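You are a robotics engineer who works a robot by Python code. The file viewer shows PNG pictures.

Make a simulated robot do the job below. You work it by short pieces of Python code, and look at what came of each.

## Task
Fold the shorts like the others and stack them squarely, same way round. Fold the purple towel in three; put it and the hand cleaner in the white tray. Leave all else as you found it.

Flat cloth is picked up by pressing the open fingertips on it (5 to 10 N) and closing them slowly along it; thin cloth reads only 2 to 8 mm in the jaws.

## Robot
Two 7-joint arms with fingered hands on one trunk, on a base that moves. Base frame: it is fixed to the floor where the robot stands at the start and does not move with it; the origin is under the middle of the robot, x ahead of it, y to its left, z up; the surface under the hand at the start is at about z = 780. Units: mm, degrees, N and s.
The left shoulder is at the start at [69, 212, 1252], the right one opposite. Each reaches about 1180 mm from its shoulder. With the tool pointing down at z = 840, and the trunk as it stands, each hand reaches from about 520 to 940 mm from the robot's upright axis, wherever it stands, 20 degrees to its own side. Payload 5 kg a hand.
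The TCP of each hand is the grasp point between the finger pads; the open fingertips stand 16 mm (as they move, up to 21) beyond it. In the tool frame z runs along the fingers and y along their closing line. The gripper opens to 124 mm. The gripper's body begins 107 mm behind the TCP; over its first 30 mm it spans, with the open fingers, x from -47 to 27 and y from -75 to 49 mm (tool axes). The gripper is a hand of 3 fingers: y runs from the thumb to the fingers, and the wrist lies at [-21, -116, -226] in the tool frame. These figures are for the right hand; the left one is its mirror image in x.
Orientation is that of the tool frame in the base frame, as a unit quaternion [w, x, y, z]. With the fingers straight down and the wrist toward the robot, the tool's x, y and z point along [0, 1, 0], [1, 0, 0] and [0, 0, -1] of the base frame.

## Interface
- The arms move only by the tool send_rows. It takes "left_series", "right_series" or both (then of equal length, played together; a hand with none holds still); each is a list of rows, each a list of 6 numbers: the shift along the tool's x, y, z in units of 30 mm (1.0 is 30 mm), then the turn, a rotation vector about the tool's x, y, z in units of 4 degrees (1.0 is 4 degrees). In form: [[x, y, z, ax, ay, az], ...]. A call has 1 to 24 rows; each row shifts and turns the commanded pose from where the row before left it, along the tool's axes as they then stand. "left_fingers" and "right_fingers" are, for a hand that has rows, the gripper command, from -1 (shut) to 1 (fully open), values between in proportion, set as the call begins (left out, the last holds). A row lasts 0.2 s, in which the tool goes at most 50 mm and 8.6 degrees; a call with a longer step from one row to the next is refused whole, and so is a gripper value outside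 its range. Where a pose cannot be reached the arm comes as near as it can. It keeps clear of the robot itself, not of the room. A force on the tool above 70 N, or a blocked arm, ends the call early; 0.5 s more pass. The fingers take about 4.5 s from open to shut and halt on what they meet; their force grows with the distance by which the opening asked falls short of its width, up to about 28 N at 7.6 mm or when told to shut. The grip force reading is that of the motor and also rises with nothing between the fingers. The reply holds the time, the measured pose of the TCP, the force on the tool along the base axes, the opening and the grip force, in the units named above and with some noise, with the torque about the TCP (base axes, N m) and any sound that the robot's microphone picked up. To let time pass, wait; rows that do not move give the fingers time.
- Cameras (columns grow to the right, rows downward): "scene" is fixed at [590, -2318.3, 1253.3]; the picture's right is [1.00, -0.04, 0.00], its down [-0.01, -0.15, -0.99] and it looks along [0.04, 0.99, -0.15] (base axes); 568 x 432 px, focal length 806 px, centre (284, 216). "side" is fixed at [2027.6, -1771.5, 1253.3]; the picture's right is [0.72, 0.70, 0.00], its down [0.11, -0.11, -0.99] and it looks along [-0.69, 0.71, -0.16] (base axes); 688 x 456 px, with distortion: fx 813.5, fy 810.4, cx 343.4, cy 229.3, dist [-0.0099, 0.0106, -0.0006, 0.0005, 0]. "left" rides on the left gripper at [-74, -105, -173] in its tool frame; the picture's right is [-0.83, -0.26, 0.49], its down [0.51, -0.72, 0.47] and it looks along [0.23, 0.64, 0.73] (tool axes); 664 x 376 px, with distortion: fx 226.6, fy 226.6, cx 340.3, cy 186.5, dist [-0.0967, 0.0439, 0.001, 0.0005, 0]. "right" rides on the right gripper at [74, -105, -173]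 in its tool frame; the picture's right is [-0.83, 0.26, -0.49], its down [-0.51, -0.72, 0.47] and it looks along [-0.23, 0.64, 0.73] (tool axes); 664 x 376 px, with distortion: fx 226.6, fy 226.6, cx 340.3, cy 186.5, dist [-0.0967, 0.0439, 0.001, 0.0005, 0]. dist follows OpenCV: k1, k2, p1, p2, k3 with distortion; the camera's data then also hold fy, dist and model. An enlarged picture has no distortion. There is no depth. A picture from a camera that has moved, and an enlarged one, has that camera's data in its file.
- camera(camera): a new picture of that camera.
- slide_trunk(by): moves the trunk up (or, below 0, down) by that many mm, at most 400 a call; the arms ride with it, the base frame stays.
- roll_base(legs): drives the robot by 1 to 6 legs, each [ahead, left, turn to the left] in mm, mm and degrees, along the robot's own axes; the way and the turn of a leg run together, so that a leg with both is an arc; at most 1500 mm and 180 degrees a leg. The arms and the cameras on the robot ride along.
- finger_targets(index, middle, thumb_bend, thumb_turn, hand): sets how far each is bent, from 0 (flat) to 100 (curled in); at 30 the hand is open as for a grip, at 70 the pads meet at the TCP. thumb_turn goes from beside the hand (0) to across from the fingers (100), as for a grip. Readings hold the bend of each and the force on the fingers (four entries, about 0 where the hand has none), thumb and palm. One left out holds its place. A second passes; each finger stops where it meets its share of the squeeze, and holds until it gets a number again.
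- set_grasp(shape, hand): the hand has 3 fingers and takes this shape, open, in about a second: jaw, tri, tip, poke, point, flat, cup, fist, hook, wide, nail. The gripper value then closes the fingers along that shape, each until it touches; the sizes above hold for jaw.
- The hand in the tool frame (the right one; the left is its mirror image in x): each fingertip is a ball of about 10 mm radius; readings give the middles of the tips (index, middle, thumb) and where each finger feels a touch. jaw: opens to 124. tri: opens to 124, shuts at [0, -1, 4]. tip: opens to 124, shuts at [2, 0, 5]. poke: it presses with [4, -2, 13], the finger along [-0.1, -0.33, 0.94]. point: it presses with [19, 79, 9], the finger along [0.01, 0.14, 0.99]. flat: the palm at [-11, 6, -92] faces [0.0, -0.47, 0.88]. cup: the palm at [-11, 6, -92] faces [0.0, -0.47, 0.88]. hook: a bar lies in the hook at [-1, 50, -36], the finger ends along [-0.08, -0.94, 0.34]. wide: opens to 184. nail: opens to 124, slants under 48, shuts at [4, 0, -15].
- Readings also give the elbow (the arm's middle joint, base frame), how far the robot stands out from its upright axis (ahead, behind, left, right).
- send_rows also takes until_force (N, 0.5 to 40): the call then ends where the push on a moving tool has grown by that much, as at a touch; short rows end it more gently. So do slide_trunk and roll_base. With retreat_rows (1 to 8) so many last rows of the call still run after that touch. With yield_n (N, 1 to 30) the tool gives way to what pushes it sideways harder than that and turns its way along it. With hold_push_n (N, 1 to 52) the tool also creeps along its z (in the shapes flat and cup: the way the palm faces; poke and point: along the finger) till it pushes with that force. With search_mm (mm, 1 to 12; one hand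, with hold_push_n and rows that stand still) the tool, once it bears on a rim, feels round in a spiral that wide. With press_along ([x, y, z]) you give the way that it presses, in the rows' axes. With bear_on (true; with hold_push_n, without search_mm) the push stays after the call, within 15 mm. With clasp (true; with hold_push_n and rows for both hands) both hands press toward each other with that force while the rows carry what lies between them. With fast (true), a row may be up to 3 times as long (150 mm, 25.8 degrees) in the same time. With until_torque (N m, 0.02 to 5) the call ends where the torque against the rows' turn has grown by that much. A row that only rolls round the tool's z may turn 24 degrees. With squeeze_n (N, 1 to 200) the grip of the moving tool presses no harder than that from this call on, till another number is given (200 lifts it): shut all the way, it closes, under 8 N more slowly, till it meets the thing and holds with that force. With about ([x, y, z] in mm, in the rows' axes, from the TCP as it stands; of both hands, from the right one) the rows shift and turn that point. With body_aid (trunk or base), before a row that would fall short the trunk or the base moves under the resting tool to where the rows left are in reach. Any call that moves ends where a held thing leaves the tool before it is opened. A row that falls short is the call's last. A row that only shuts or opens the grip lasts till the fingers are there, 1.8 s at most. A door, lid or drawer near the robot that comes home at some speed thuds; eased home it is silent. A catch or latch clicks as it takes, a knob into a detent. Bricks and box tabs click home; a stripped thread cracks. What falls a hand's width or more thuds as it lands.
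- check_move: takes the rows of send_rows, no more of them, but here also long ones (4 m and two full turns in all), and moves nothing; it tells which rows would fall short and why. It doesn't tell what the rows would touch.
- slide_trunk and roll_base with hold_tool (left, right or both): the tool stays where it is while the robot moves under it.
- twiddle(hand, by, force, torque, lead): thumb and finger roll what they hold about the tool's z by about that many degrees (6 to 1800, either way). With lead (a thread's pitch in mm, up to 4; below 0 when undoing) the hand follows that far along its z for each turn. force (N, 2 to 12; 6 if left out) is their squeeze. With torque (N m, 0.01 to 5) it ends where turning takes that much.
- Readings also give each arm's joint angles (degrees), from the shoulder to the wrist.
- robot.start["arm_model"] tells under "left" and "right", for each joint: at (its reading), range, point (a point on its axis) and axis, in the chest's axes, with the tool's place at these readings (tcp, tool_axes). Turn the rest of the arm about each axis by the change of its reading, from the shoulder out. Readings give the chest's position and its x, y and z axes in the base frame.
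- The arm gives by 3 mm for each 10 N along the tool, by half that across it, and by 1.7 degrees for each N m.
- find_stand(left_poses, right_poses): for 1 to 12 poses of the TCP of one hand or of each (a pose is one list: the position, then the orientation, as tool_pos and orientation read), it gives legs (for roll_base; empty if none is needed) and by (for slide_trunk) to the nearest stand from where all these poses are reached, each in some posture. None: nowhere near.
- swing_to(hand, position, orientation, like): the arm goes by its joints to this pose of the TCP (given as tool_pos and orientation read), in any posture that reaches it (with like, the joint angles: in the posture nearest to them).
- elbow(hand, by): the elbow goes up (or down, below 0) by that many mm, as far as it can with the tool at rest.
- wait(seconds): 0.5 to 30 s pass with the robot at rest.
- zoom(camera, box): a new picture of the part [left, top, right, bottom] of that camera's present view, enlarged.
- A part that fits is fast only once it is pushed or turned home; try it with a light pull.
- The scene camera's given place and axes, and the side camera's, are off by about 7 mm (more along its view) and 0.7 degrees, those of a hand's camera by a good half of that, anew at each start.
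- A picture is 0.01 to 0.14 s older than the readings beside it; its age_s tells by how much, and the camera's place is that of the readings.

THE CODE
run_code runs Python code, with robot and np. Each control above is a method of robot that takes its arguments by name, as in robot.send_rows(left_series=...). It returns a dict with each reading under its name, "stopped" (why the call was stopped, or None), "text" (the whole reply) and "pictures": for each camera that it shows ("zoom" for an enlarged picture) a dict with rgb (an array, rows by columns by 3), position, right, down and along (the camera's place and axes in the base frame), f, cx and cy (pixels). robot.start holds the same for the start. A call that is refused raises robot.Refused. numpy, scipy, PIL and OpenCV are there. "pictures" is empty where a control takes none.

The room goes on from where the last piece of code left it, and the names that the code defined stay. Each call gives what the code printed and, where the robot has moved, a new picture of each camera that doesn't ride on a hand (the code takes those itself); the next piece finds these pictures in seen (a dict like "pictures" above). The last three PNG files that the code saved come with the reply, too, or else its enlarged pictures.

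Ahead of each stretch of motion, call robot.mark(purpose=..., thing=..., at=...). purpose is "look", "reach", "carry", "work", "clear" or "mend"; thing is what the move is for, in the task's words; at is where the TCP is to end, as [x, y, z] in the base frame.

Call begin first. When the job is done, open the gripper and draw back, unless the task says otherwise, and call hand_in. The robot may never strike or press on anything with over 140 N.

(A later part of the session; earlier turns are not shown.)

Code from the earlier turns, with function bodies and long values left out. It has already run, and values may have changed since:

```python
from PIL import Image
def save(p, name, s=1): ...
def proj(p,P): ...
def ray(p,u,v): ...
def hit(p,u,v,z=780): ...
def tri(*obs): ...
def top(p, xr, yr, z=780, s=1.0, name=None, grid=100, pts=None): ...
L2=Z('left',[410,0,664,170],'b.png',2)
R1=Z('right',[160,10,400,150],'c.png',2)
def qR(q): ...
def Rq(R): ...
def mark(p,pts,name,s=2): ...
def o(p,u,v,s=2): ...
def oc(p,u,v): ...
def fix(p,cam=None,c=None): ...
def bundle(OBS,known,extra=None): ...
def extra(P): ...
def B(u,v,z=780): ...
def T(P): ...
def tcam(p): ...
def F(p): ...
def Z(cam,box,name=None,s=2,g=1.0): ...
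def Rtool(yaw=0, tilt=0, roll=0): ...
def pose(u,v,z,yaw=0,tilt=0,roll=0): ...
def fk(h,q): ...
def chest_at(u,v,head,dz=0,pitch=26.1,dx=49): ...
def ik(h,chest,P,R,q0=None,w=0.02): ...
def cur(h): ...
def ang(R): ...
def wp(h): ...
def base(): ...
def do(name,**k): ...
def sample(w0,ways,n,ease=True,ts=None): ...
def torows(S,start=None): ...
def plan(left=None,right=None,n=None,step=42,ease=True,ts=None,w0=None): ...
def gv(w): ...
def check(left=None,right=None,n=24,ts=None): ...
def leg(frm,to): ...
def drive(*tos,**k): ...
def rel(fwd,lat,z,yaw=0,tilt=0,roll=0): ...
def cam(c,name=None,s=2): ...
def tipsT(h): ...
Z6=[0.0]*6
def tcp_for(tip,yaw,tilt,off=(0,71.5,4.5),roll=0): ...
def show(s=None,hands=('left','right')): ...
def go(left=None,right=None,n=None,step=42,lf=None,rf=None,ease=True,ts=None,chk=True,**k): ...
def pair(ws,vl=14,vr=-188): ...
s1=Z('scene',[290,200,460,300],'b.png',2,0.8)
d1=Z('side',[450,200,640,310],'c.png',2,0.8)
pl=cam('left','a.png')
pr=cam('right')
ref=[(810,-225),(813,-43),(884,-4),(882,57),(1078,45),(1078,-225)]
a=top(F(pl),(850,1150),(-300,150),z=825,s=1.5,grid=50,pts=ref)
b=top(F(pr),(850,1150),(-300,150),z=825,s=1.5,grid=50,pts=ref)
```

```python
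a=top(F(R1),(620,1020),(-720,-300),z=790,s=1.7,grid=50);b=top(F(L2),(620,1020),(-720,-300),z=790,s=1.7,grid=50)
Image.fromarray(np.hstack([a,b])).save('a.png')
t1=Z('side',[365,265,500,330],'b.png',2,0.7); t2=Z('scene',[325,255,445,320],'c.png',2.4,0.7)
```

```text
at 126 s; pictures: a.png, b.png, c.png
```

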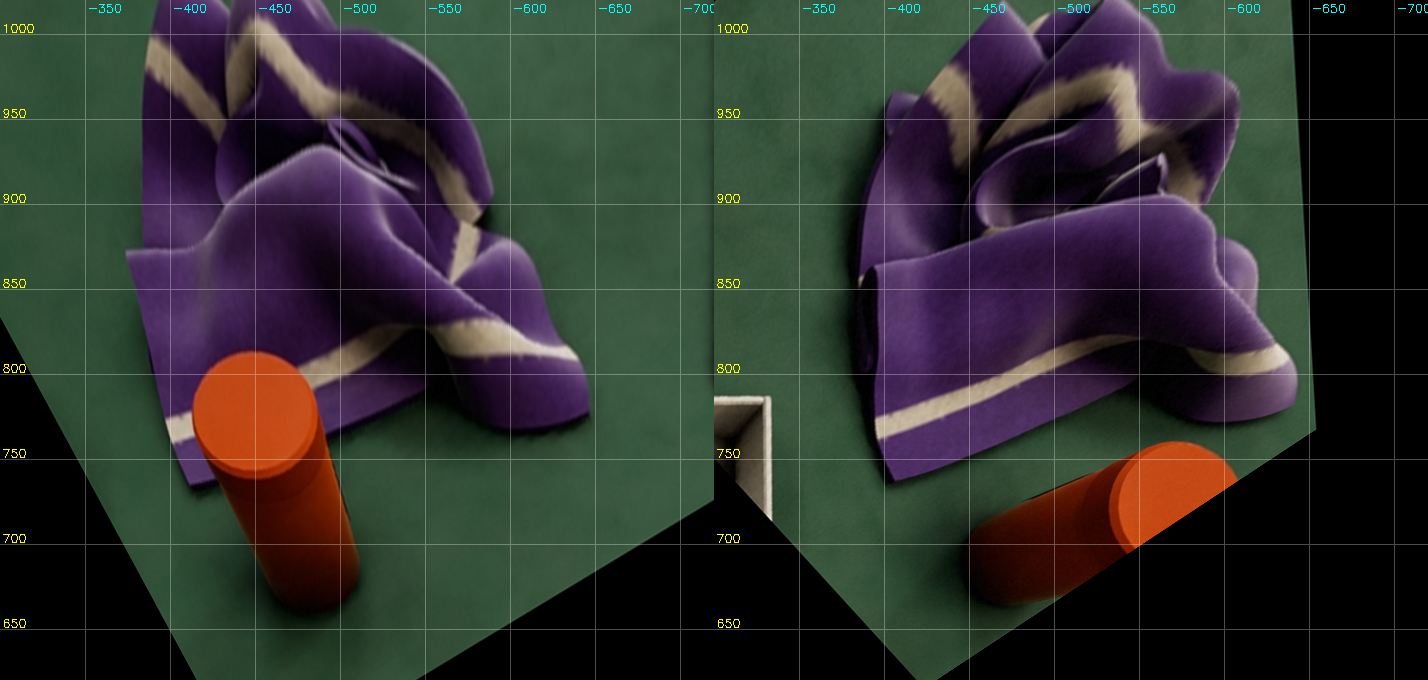

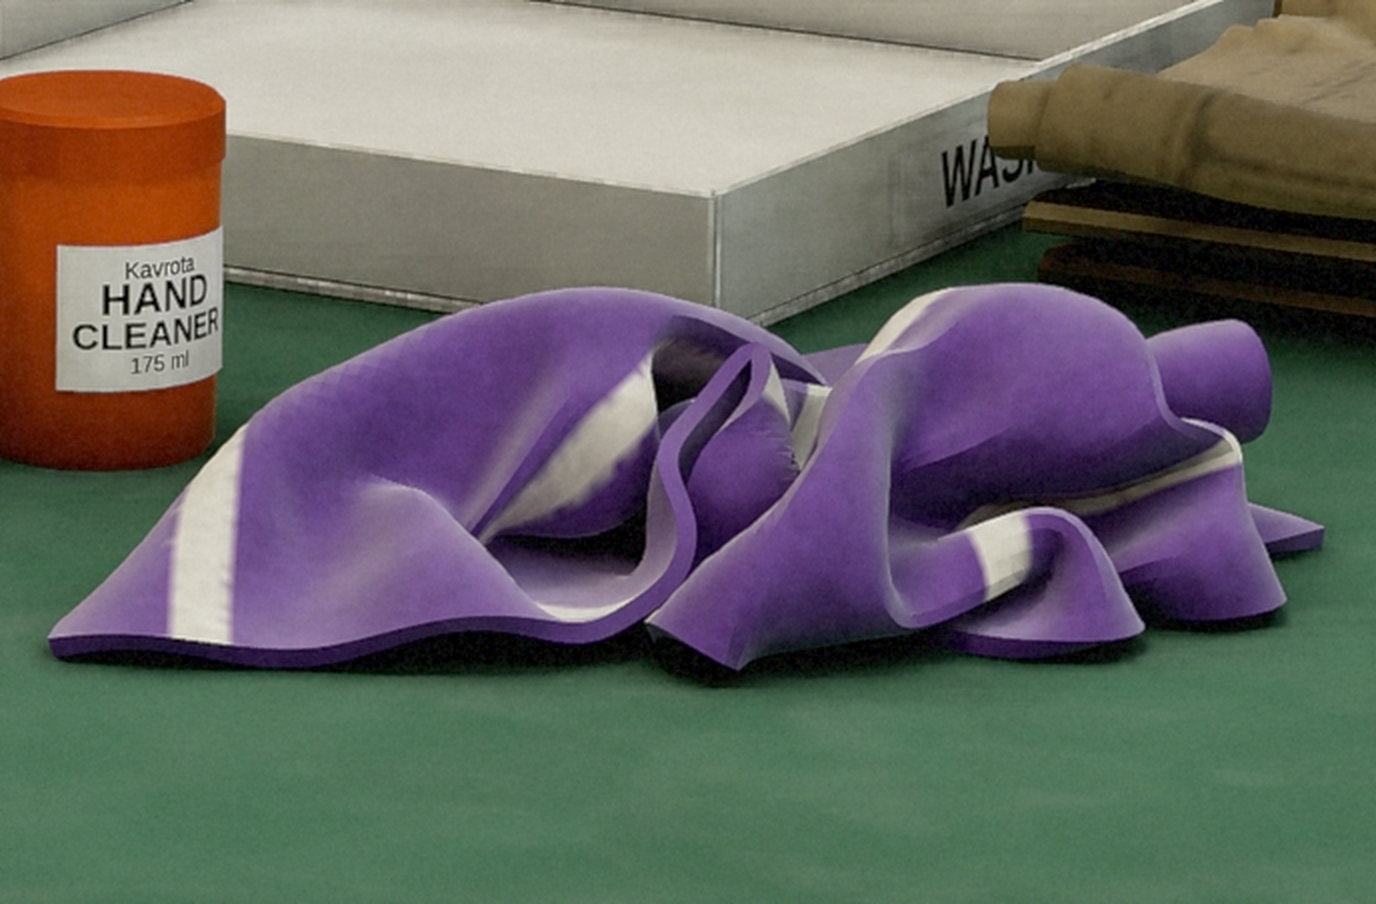

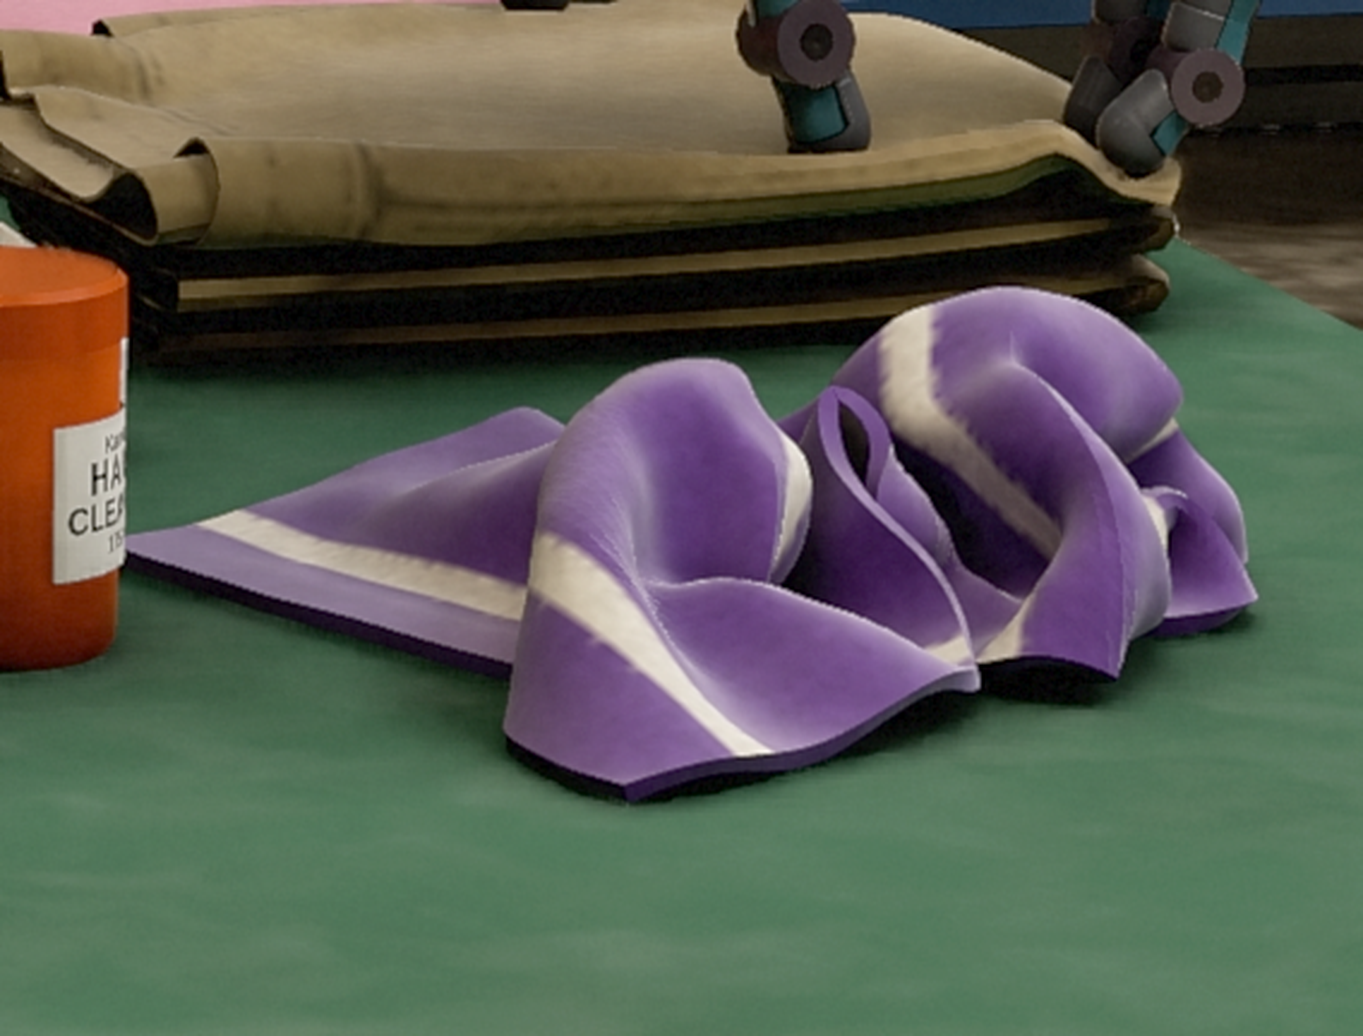

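```python
robot.mark(purpose='clear',thing='shorts',at=list(B(*rel(723,283,930)[:3])))
go(left=[[1018,22,880,0,0,0],rel(723,283,930,14)],right=[[1018,-203,880,0,0,0],rel(737,89,930,14)],ts=[0,1,4],lf=42,rf=42)
s1=Z('scene',[290,200,460,320],'b.png',2,0.8); d1=Z('side',[450,200,640,310],'c.png',2,0.8); pl=cam('left'); pr=cam('right')
a=top(F(pl),(750,1150),(-300,150),z=820,s=1.5,grid=50,pts=ref);b=top(F(pr),(750,1150),(-300,150),z=820,s=1.5,grid=50,pts=ref)
Image.fromarray(np.hstack([a,b])).save('a.png')
```

```text
t 129.0 stopped None base [ 130.7 -320.7    5.9] trunk [-446.0, 118.0]
  left [820.3  35.7 928.8  20.    0.3  -0.2] F [ 0.3  0.2 -0.3] w 43.5 g 0.1 ff [0.0, 0.0, 0.0, 0.1, 0.0, 0.0] elb [ 369.  295. 1071.] q [ 74.  56. -50. 116.  38. -85.  62.]
  right [ 855.1 -157.1  928.8   19.7   -0.     0.5] F [-0.1  0.4  0.1] w 39.7 g 0.0 ff [0.0, 0.0, 0.1, 0.1, 0.0, 0.0] elb [ 675. -654. 1170.] q [106.  25. -89. 104.  46. -74.  70.]
at 129 s; pictures: scene, side, b.png, c.png, a.png
```

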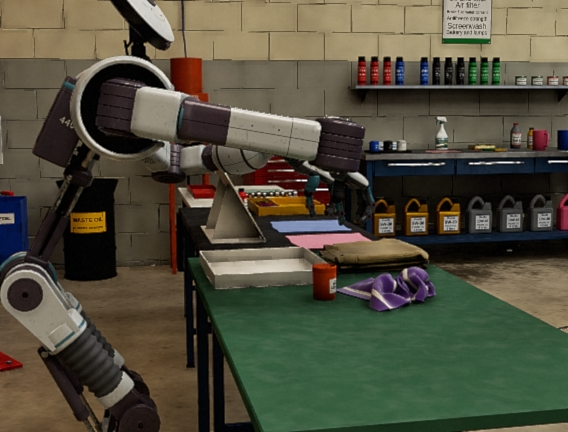

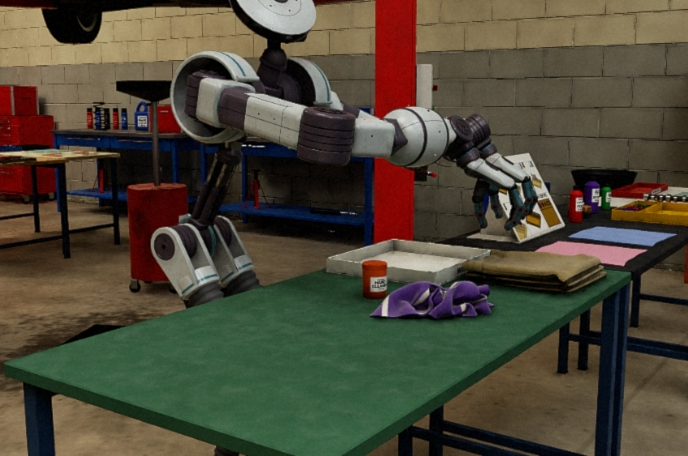

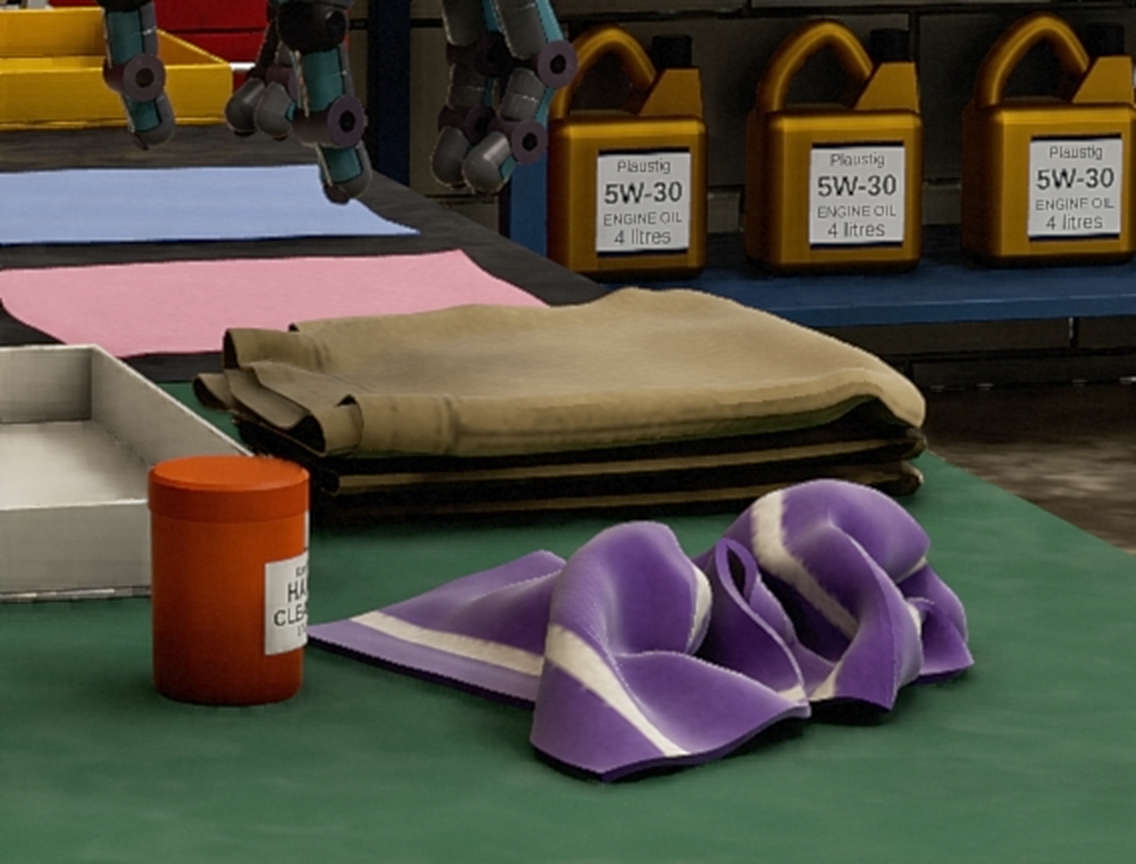

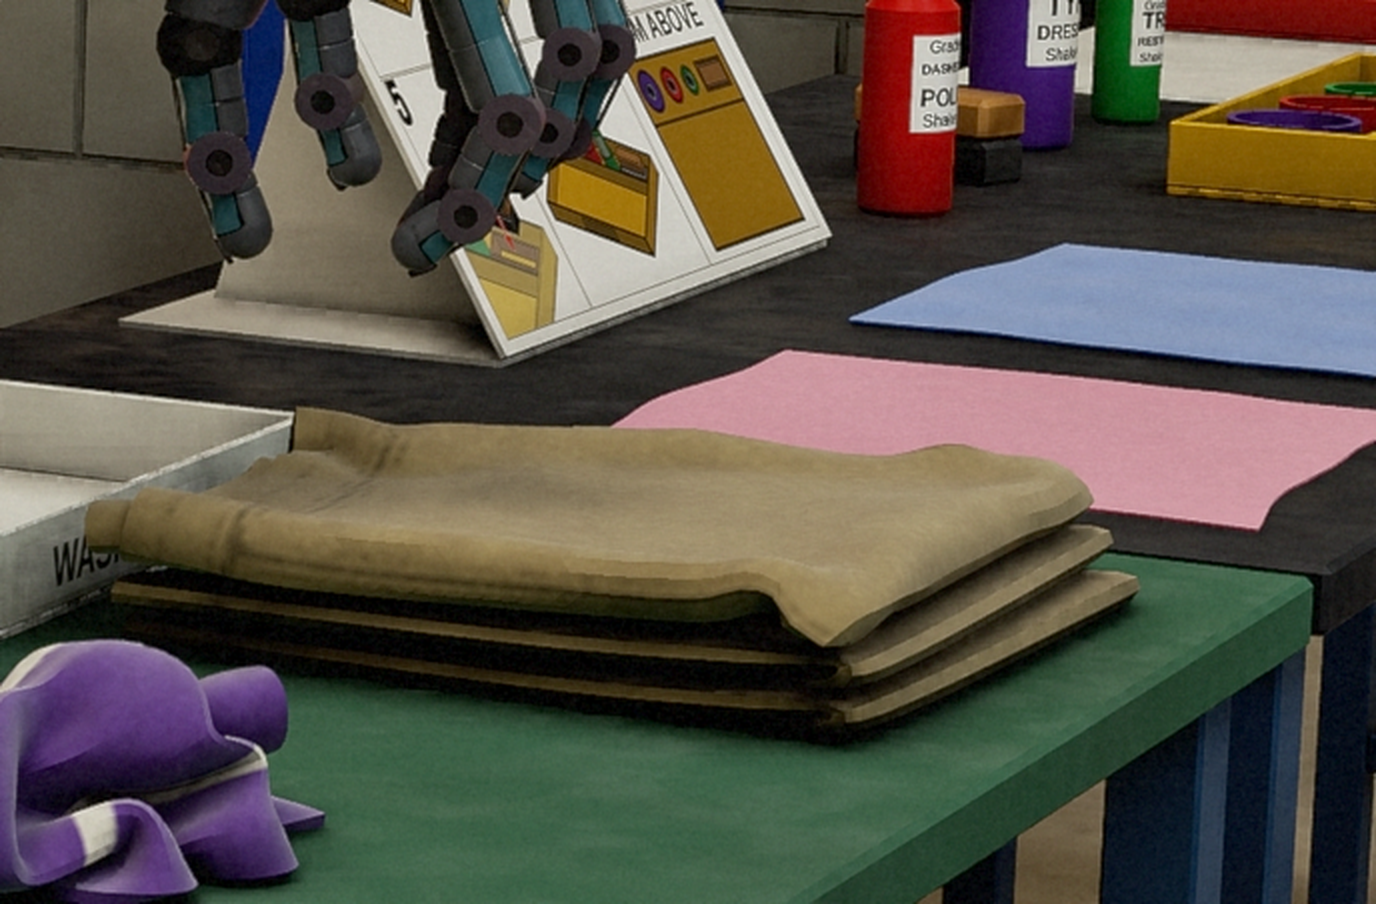

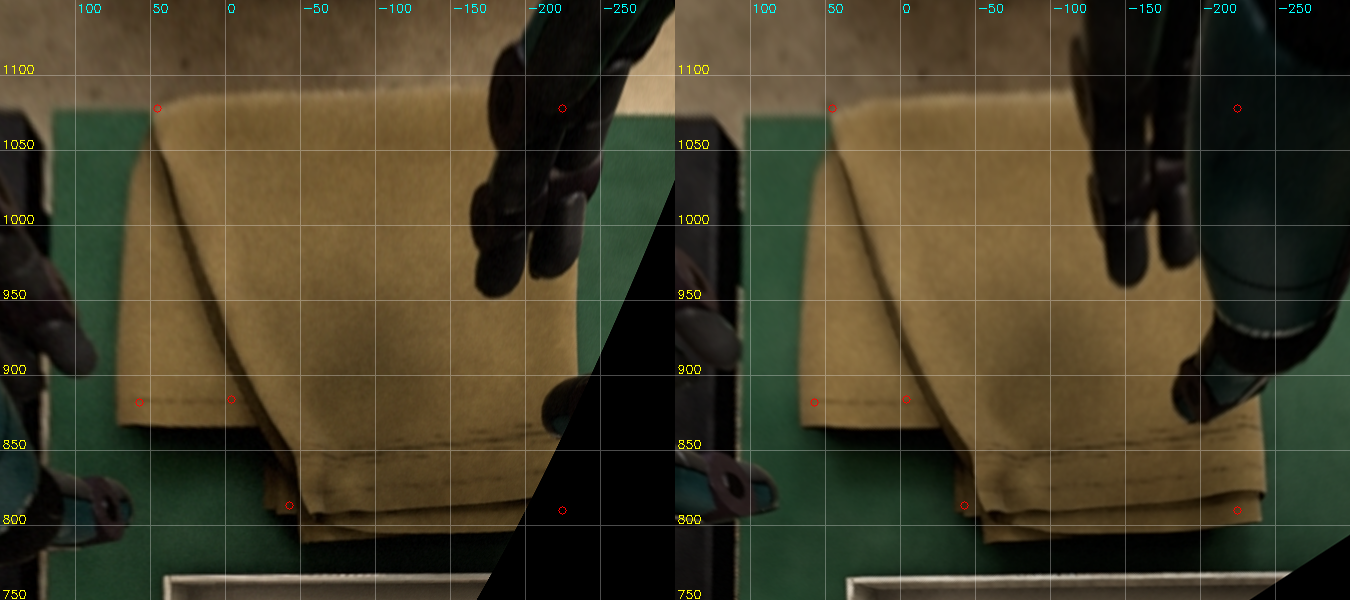

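```python
robot.mark(purpose='reach',thing='purple towel',at=list(B(786,-415,930)))
drive((90,-760,5.5))
pl=cam('left','b.png'); pr=cam('right','c.png')
tp=tipsT('left')+tipsT('right'); print(np.round(tp))
a=top(F(pl),(620,1020),(-720,-300),z=786,s=1.7,grid=50,pts=tp);b=top(F(pr),(620,1020),(-720,-300),z=786,s=1.7,grid=50,pts=tp)
Image.fromarray(np.hstack([a,b])).save('a.png')
```

```text
t 133.5 stopped None base [  89.7 -763.2    5.2] trunk [-445.0, 118.0]
  left [ 784.1 -412.5  928.3   19.3    0.1   -0.2] F [0.1 0.1 0.2] w 43.5 g 0.0 ff [0.0, 0.0, 0.0, 0.1, 0.1, 0.0] elb [ 336. -148. 1071.] q [ 74.  56. -50. 116.  38. -85.  62.]
  right [ 816.  -605.1  928.5   19.1   -0.2    0.6] F [0.3 0.  0. ] w 39.7 g 0.1 ff [0.0, 0.0, 0.0, 0.0, 0.1, 0.1] elb [  630. -1100.  1170.] q [106.  25. -89. 104.  46. -74.  70.]
[[ 817. -412.  925.]
 [ 808. -388.  924.]
 [ 754. -424.  925.]
 [ 842. -586.  924.]
 [ 850. -609.  925.]
 [ 786. -616.  925.]]
at 133 s; pictures: scene, side, b.png, c.png, a.png
```

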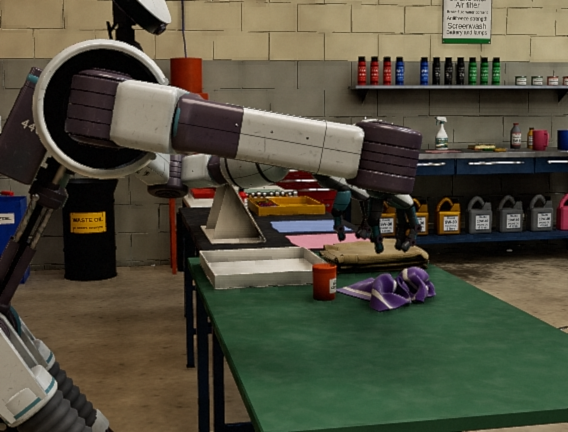

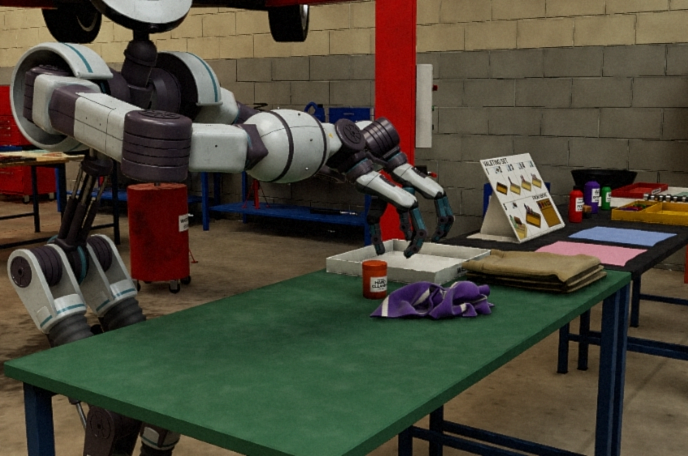

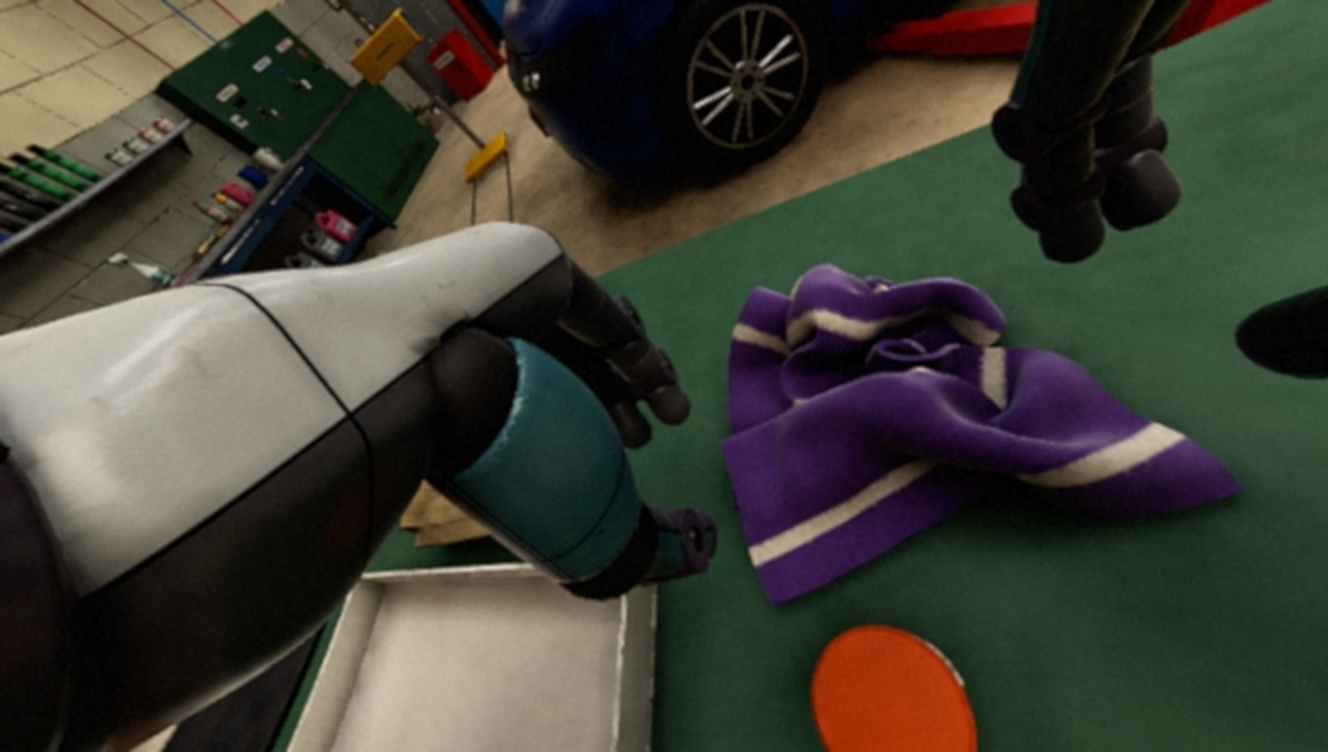

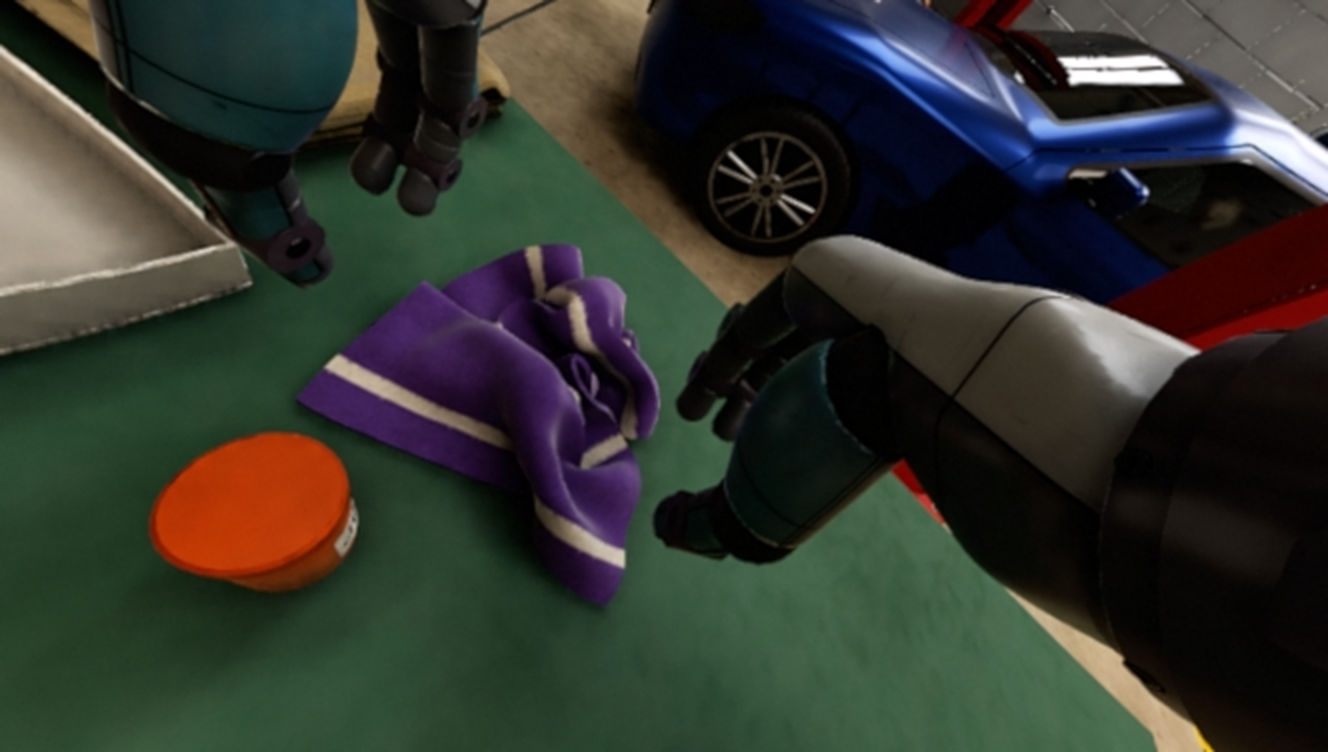

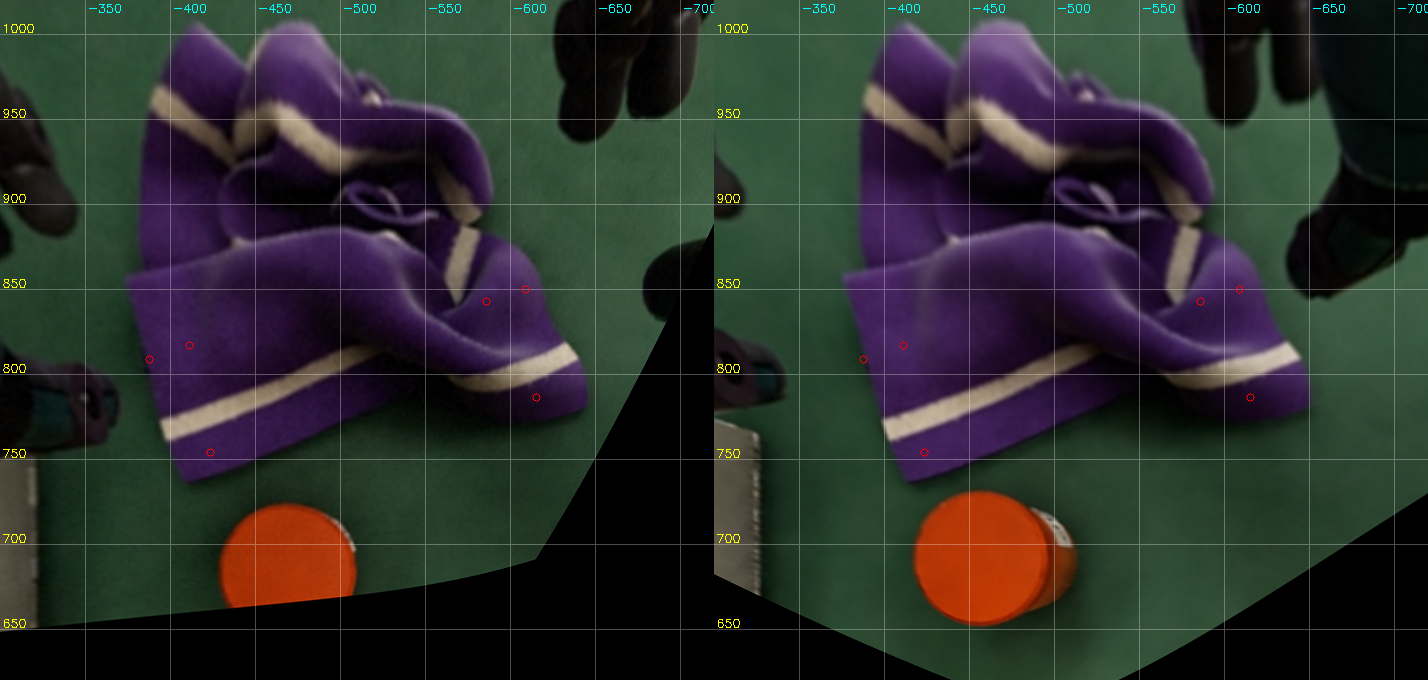

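```python
print(hit(F(L2),500/2,520/2,786).round())
robot.mark(purpose='reach',thing='purple towel',at=list(B(770,-421,801)))
go(left=[[776,-418,860,13,0,0],[770,-421,812,12,0,0]],right=[[806,-608,860,13,0,0],[803,-610,812,12,0,0]],n=9,quiet=True)
s=do('send_rows',left_series=[Z6]*6,right_series=[Z6]*6,hold_push_n=6); show()
t1=Z('side',[350,240,490,330],'b.png',2,0.7); t2=Z('scene',[305,235,425,320],'c.png',2.4,0.7); pl=cam('left','a.png')
```

```text
[ 804. -392.  786.]
t 137.1 stopped None base [  89.7 -763.4    5.1] trunk [-445.0, 118.0]
  left [ 770.1 -422.1  801.7   12.2    0.3    0.2] F [ 0.4 -0.2  4. ] w 42.9 g 0.0 ff [0.0, 0.0, 0.1, 0.0, 0.1, 0.0] elb [ 304. -153. 1032.] q [ 64.  55. -54. 112.  30. -71.  59.]
  right [ 802.8 -611.4  798.3   11.9   -0.1    0.1] F [0.7 0.5 2.6] w 40.0 g 0.1 ff [0.0, 0.0, 0.0, 0.1, 0.0, 0.1] elb [  615. -1086.  1097.] q [ 97.  23. -94. 100.  33. -73.  80.]
at 137 s; pictures: scene, side, b.png, c.png, a.png
```

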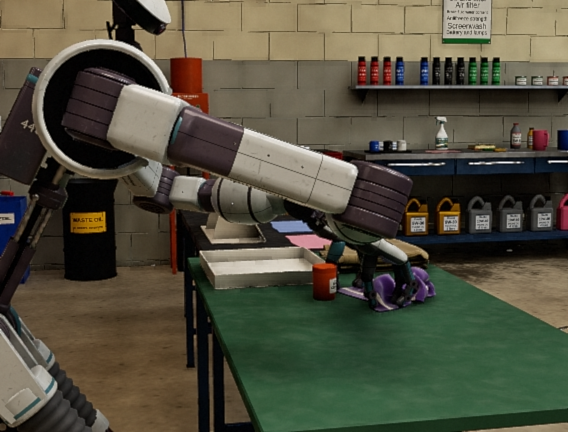

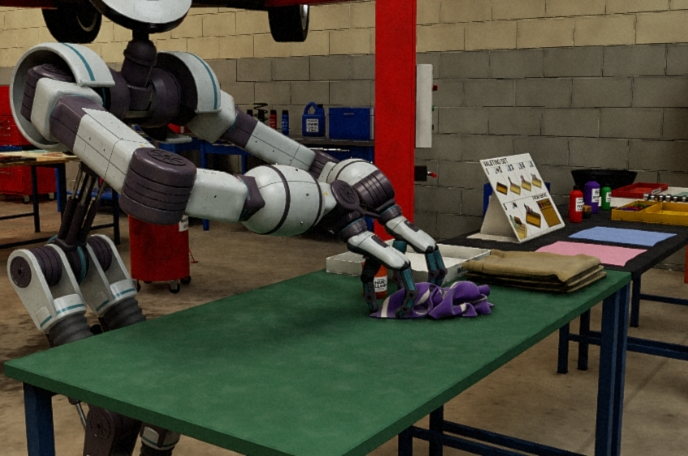

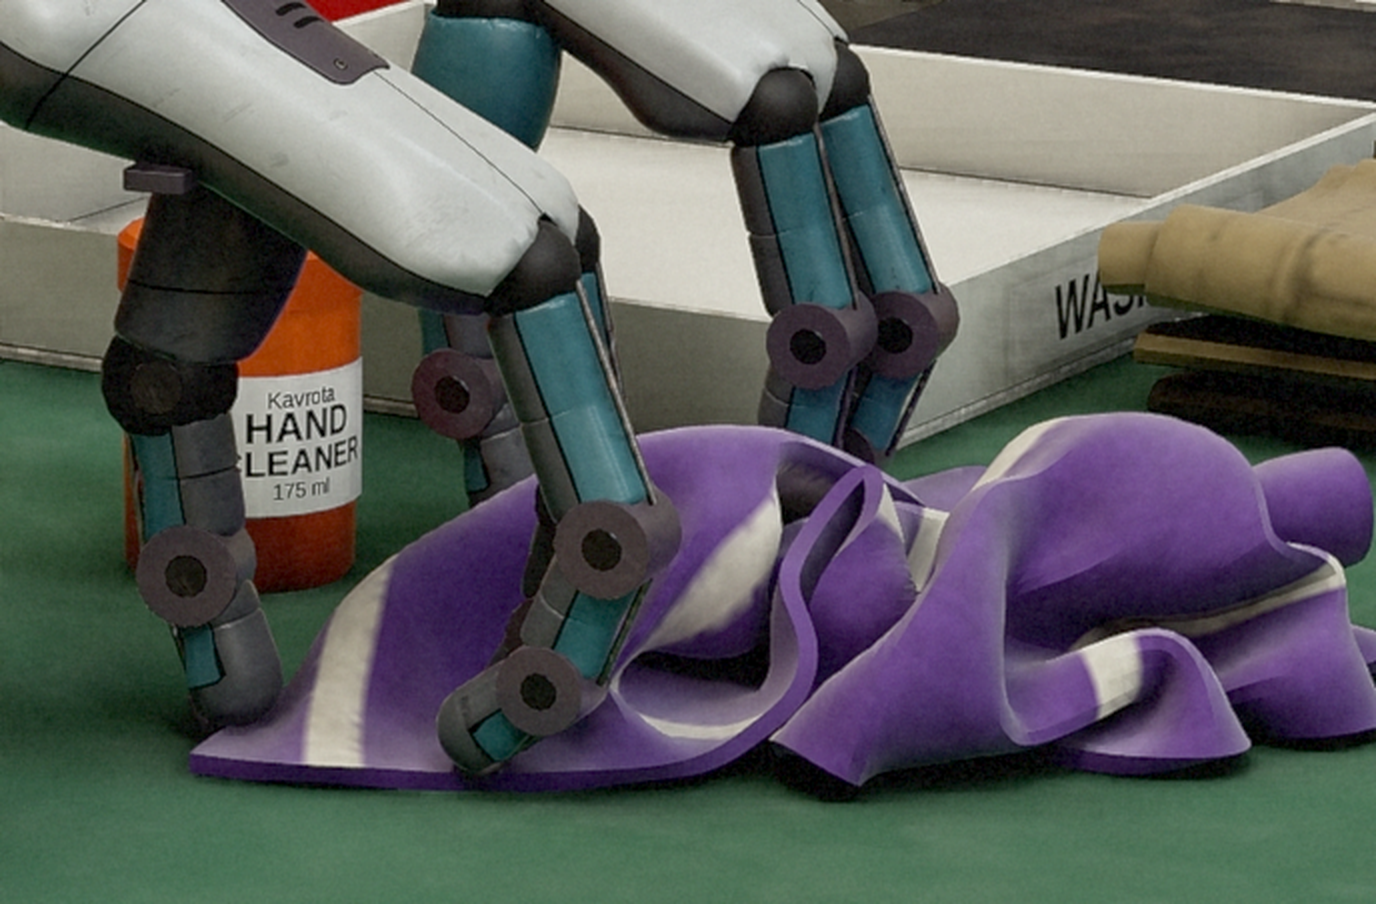

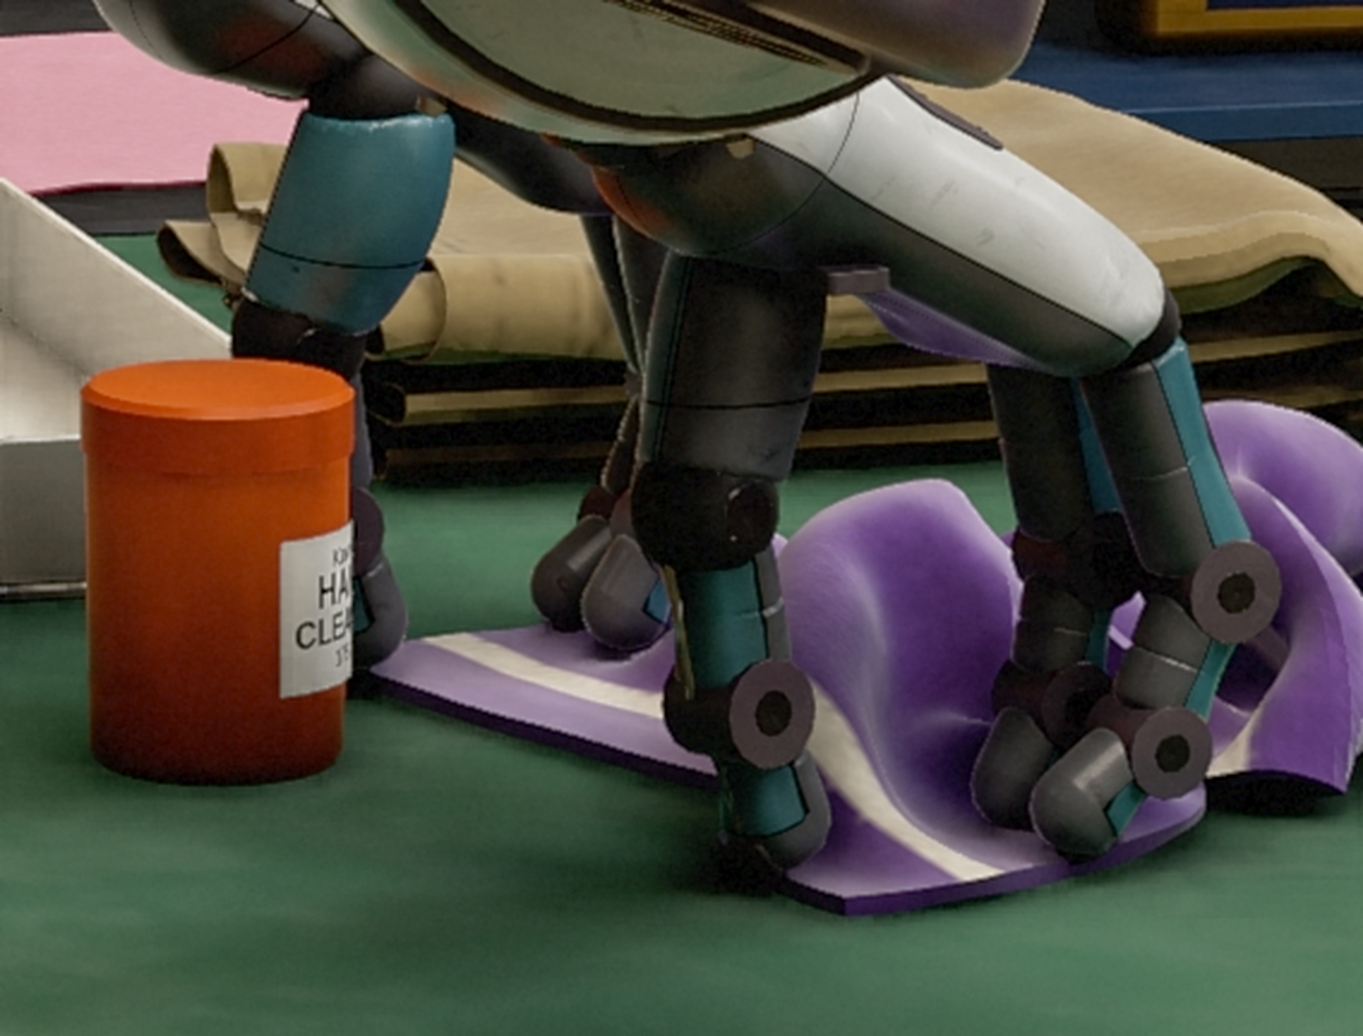

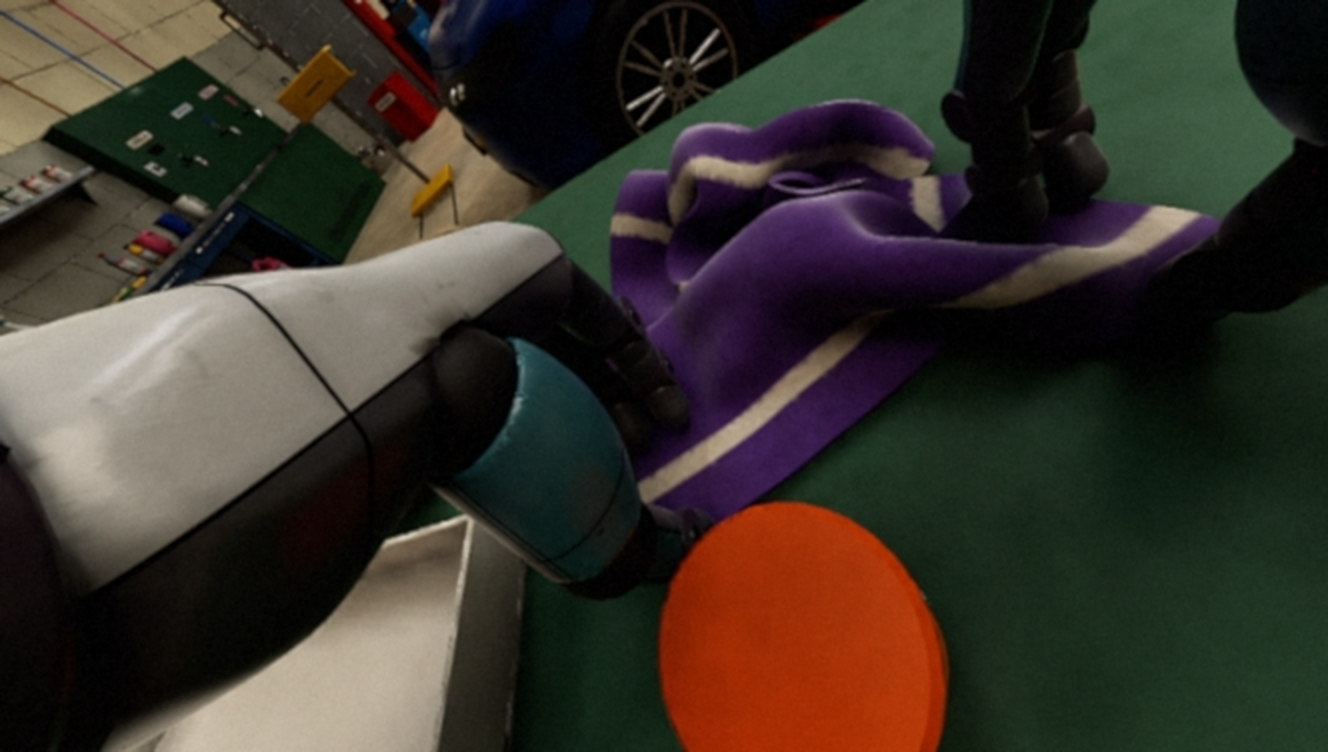

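```python
robot.mark(purpose='work',thing='purple towel',at=list(B(770,-421,799)))
s=do('send_rows',left_series=[Z6]*3,right_series=[Z6]*3,hold_push_n=8); show()
s=do('send_rows',left_series=[Z6]*10,right_series=[Z6]*10,hold_push_n=8,left_fingers=-1,right_fingers=-1,squeeze_n=20); show()
t1=Z('side',[350,240,490,330],'b.png',2,0.7); t2=Z('scene',[305,235,425,320],'c.png',2.4,0.7); pr=cam('right','a.png')
```

```text
t 138.3 stopped None base [  89.7 -763.5    5.1] trunk [-445.0, 118.0]
  left [ 770.2 -422.1  801.1   12.     0.4    0.3] F [0.7 0.4 6.9] w 41.6 g 0.1 ff [0.1, 0.0, 0.0, 0.1, 0.0, 0.0] elb [ 303. -153. 1031.] q [ 64.  55. -54. 112.  30. -71.  59.]
  right [ 803.  -610.7  797.1   12.     0.3    0.1] F [1.  0.5 5.5] w 44.8 g 1.4 ff [0.1, 0.1, 0.1, 0.0, 0.0, 0.0] elb [  614. -1085.  1096.] q [ 96.  23. -94. 100.  33. -73.  80.]
t 143.1 stopped None base [  89.7 -763.5    5.1] trunk [-445.0, 118.0]
  left [ 769.7 -421.7  799.8   12.     0.1    0.2] F [0.9 0.5 8.5] w 0.0 g 19.4 ff [0.0, 0.0, 0.1, 0.1, 0.1, 0.0] elb [ 303. -154. 1030.] q [ 64.  55. -54. 112.  30. -71.  59.]
  right [ 803.4 -610.5  796.7   12.     0.2   -0. ] F [-0.1  0.   8. ] w 10.6 g 20.1 ff [0.0, 0.0, 0.0, 0.0, 0.1, 0.0] elb [  614. -1085.  1095.] q [ 96.  23. -94. 100.  33. -73.  80.]
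at 143 s; pictures: scene, side, b.png, c.png, a.png
```

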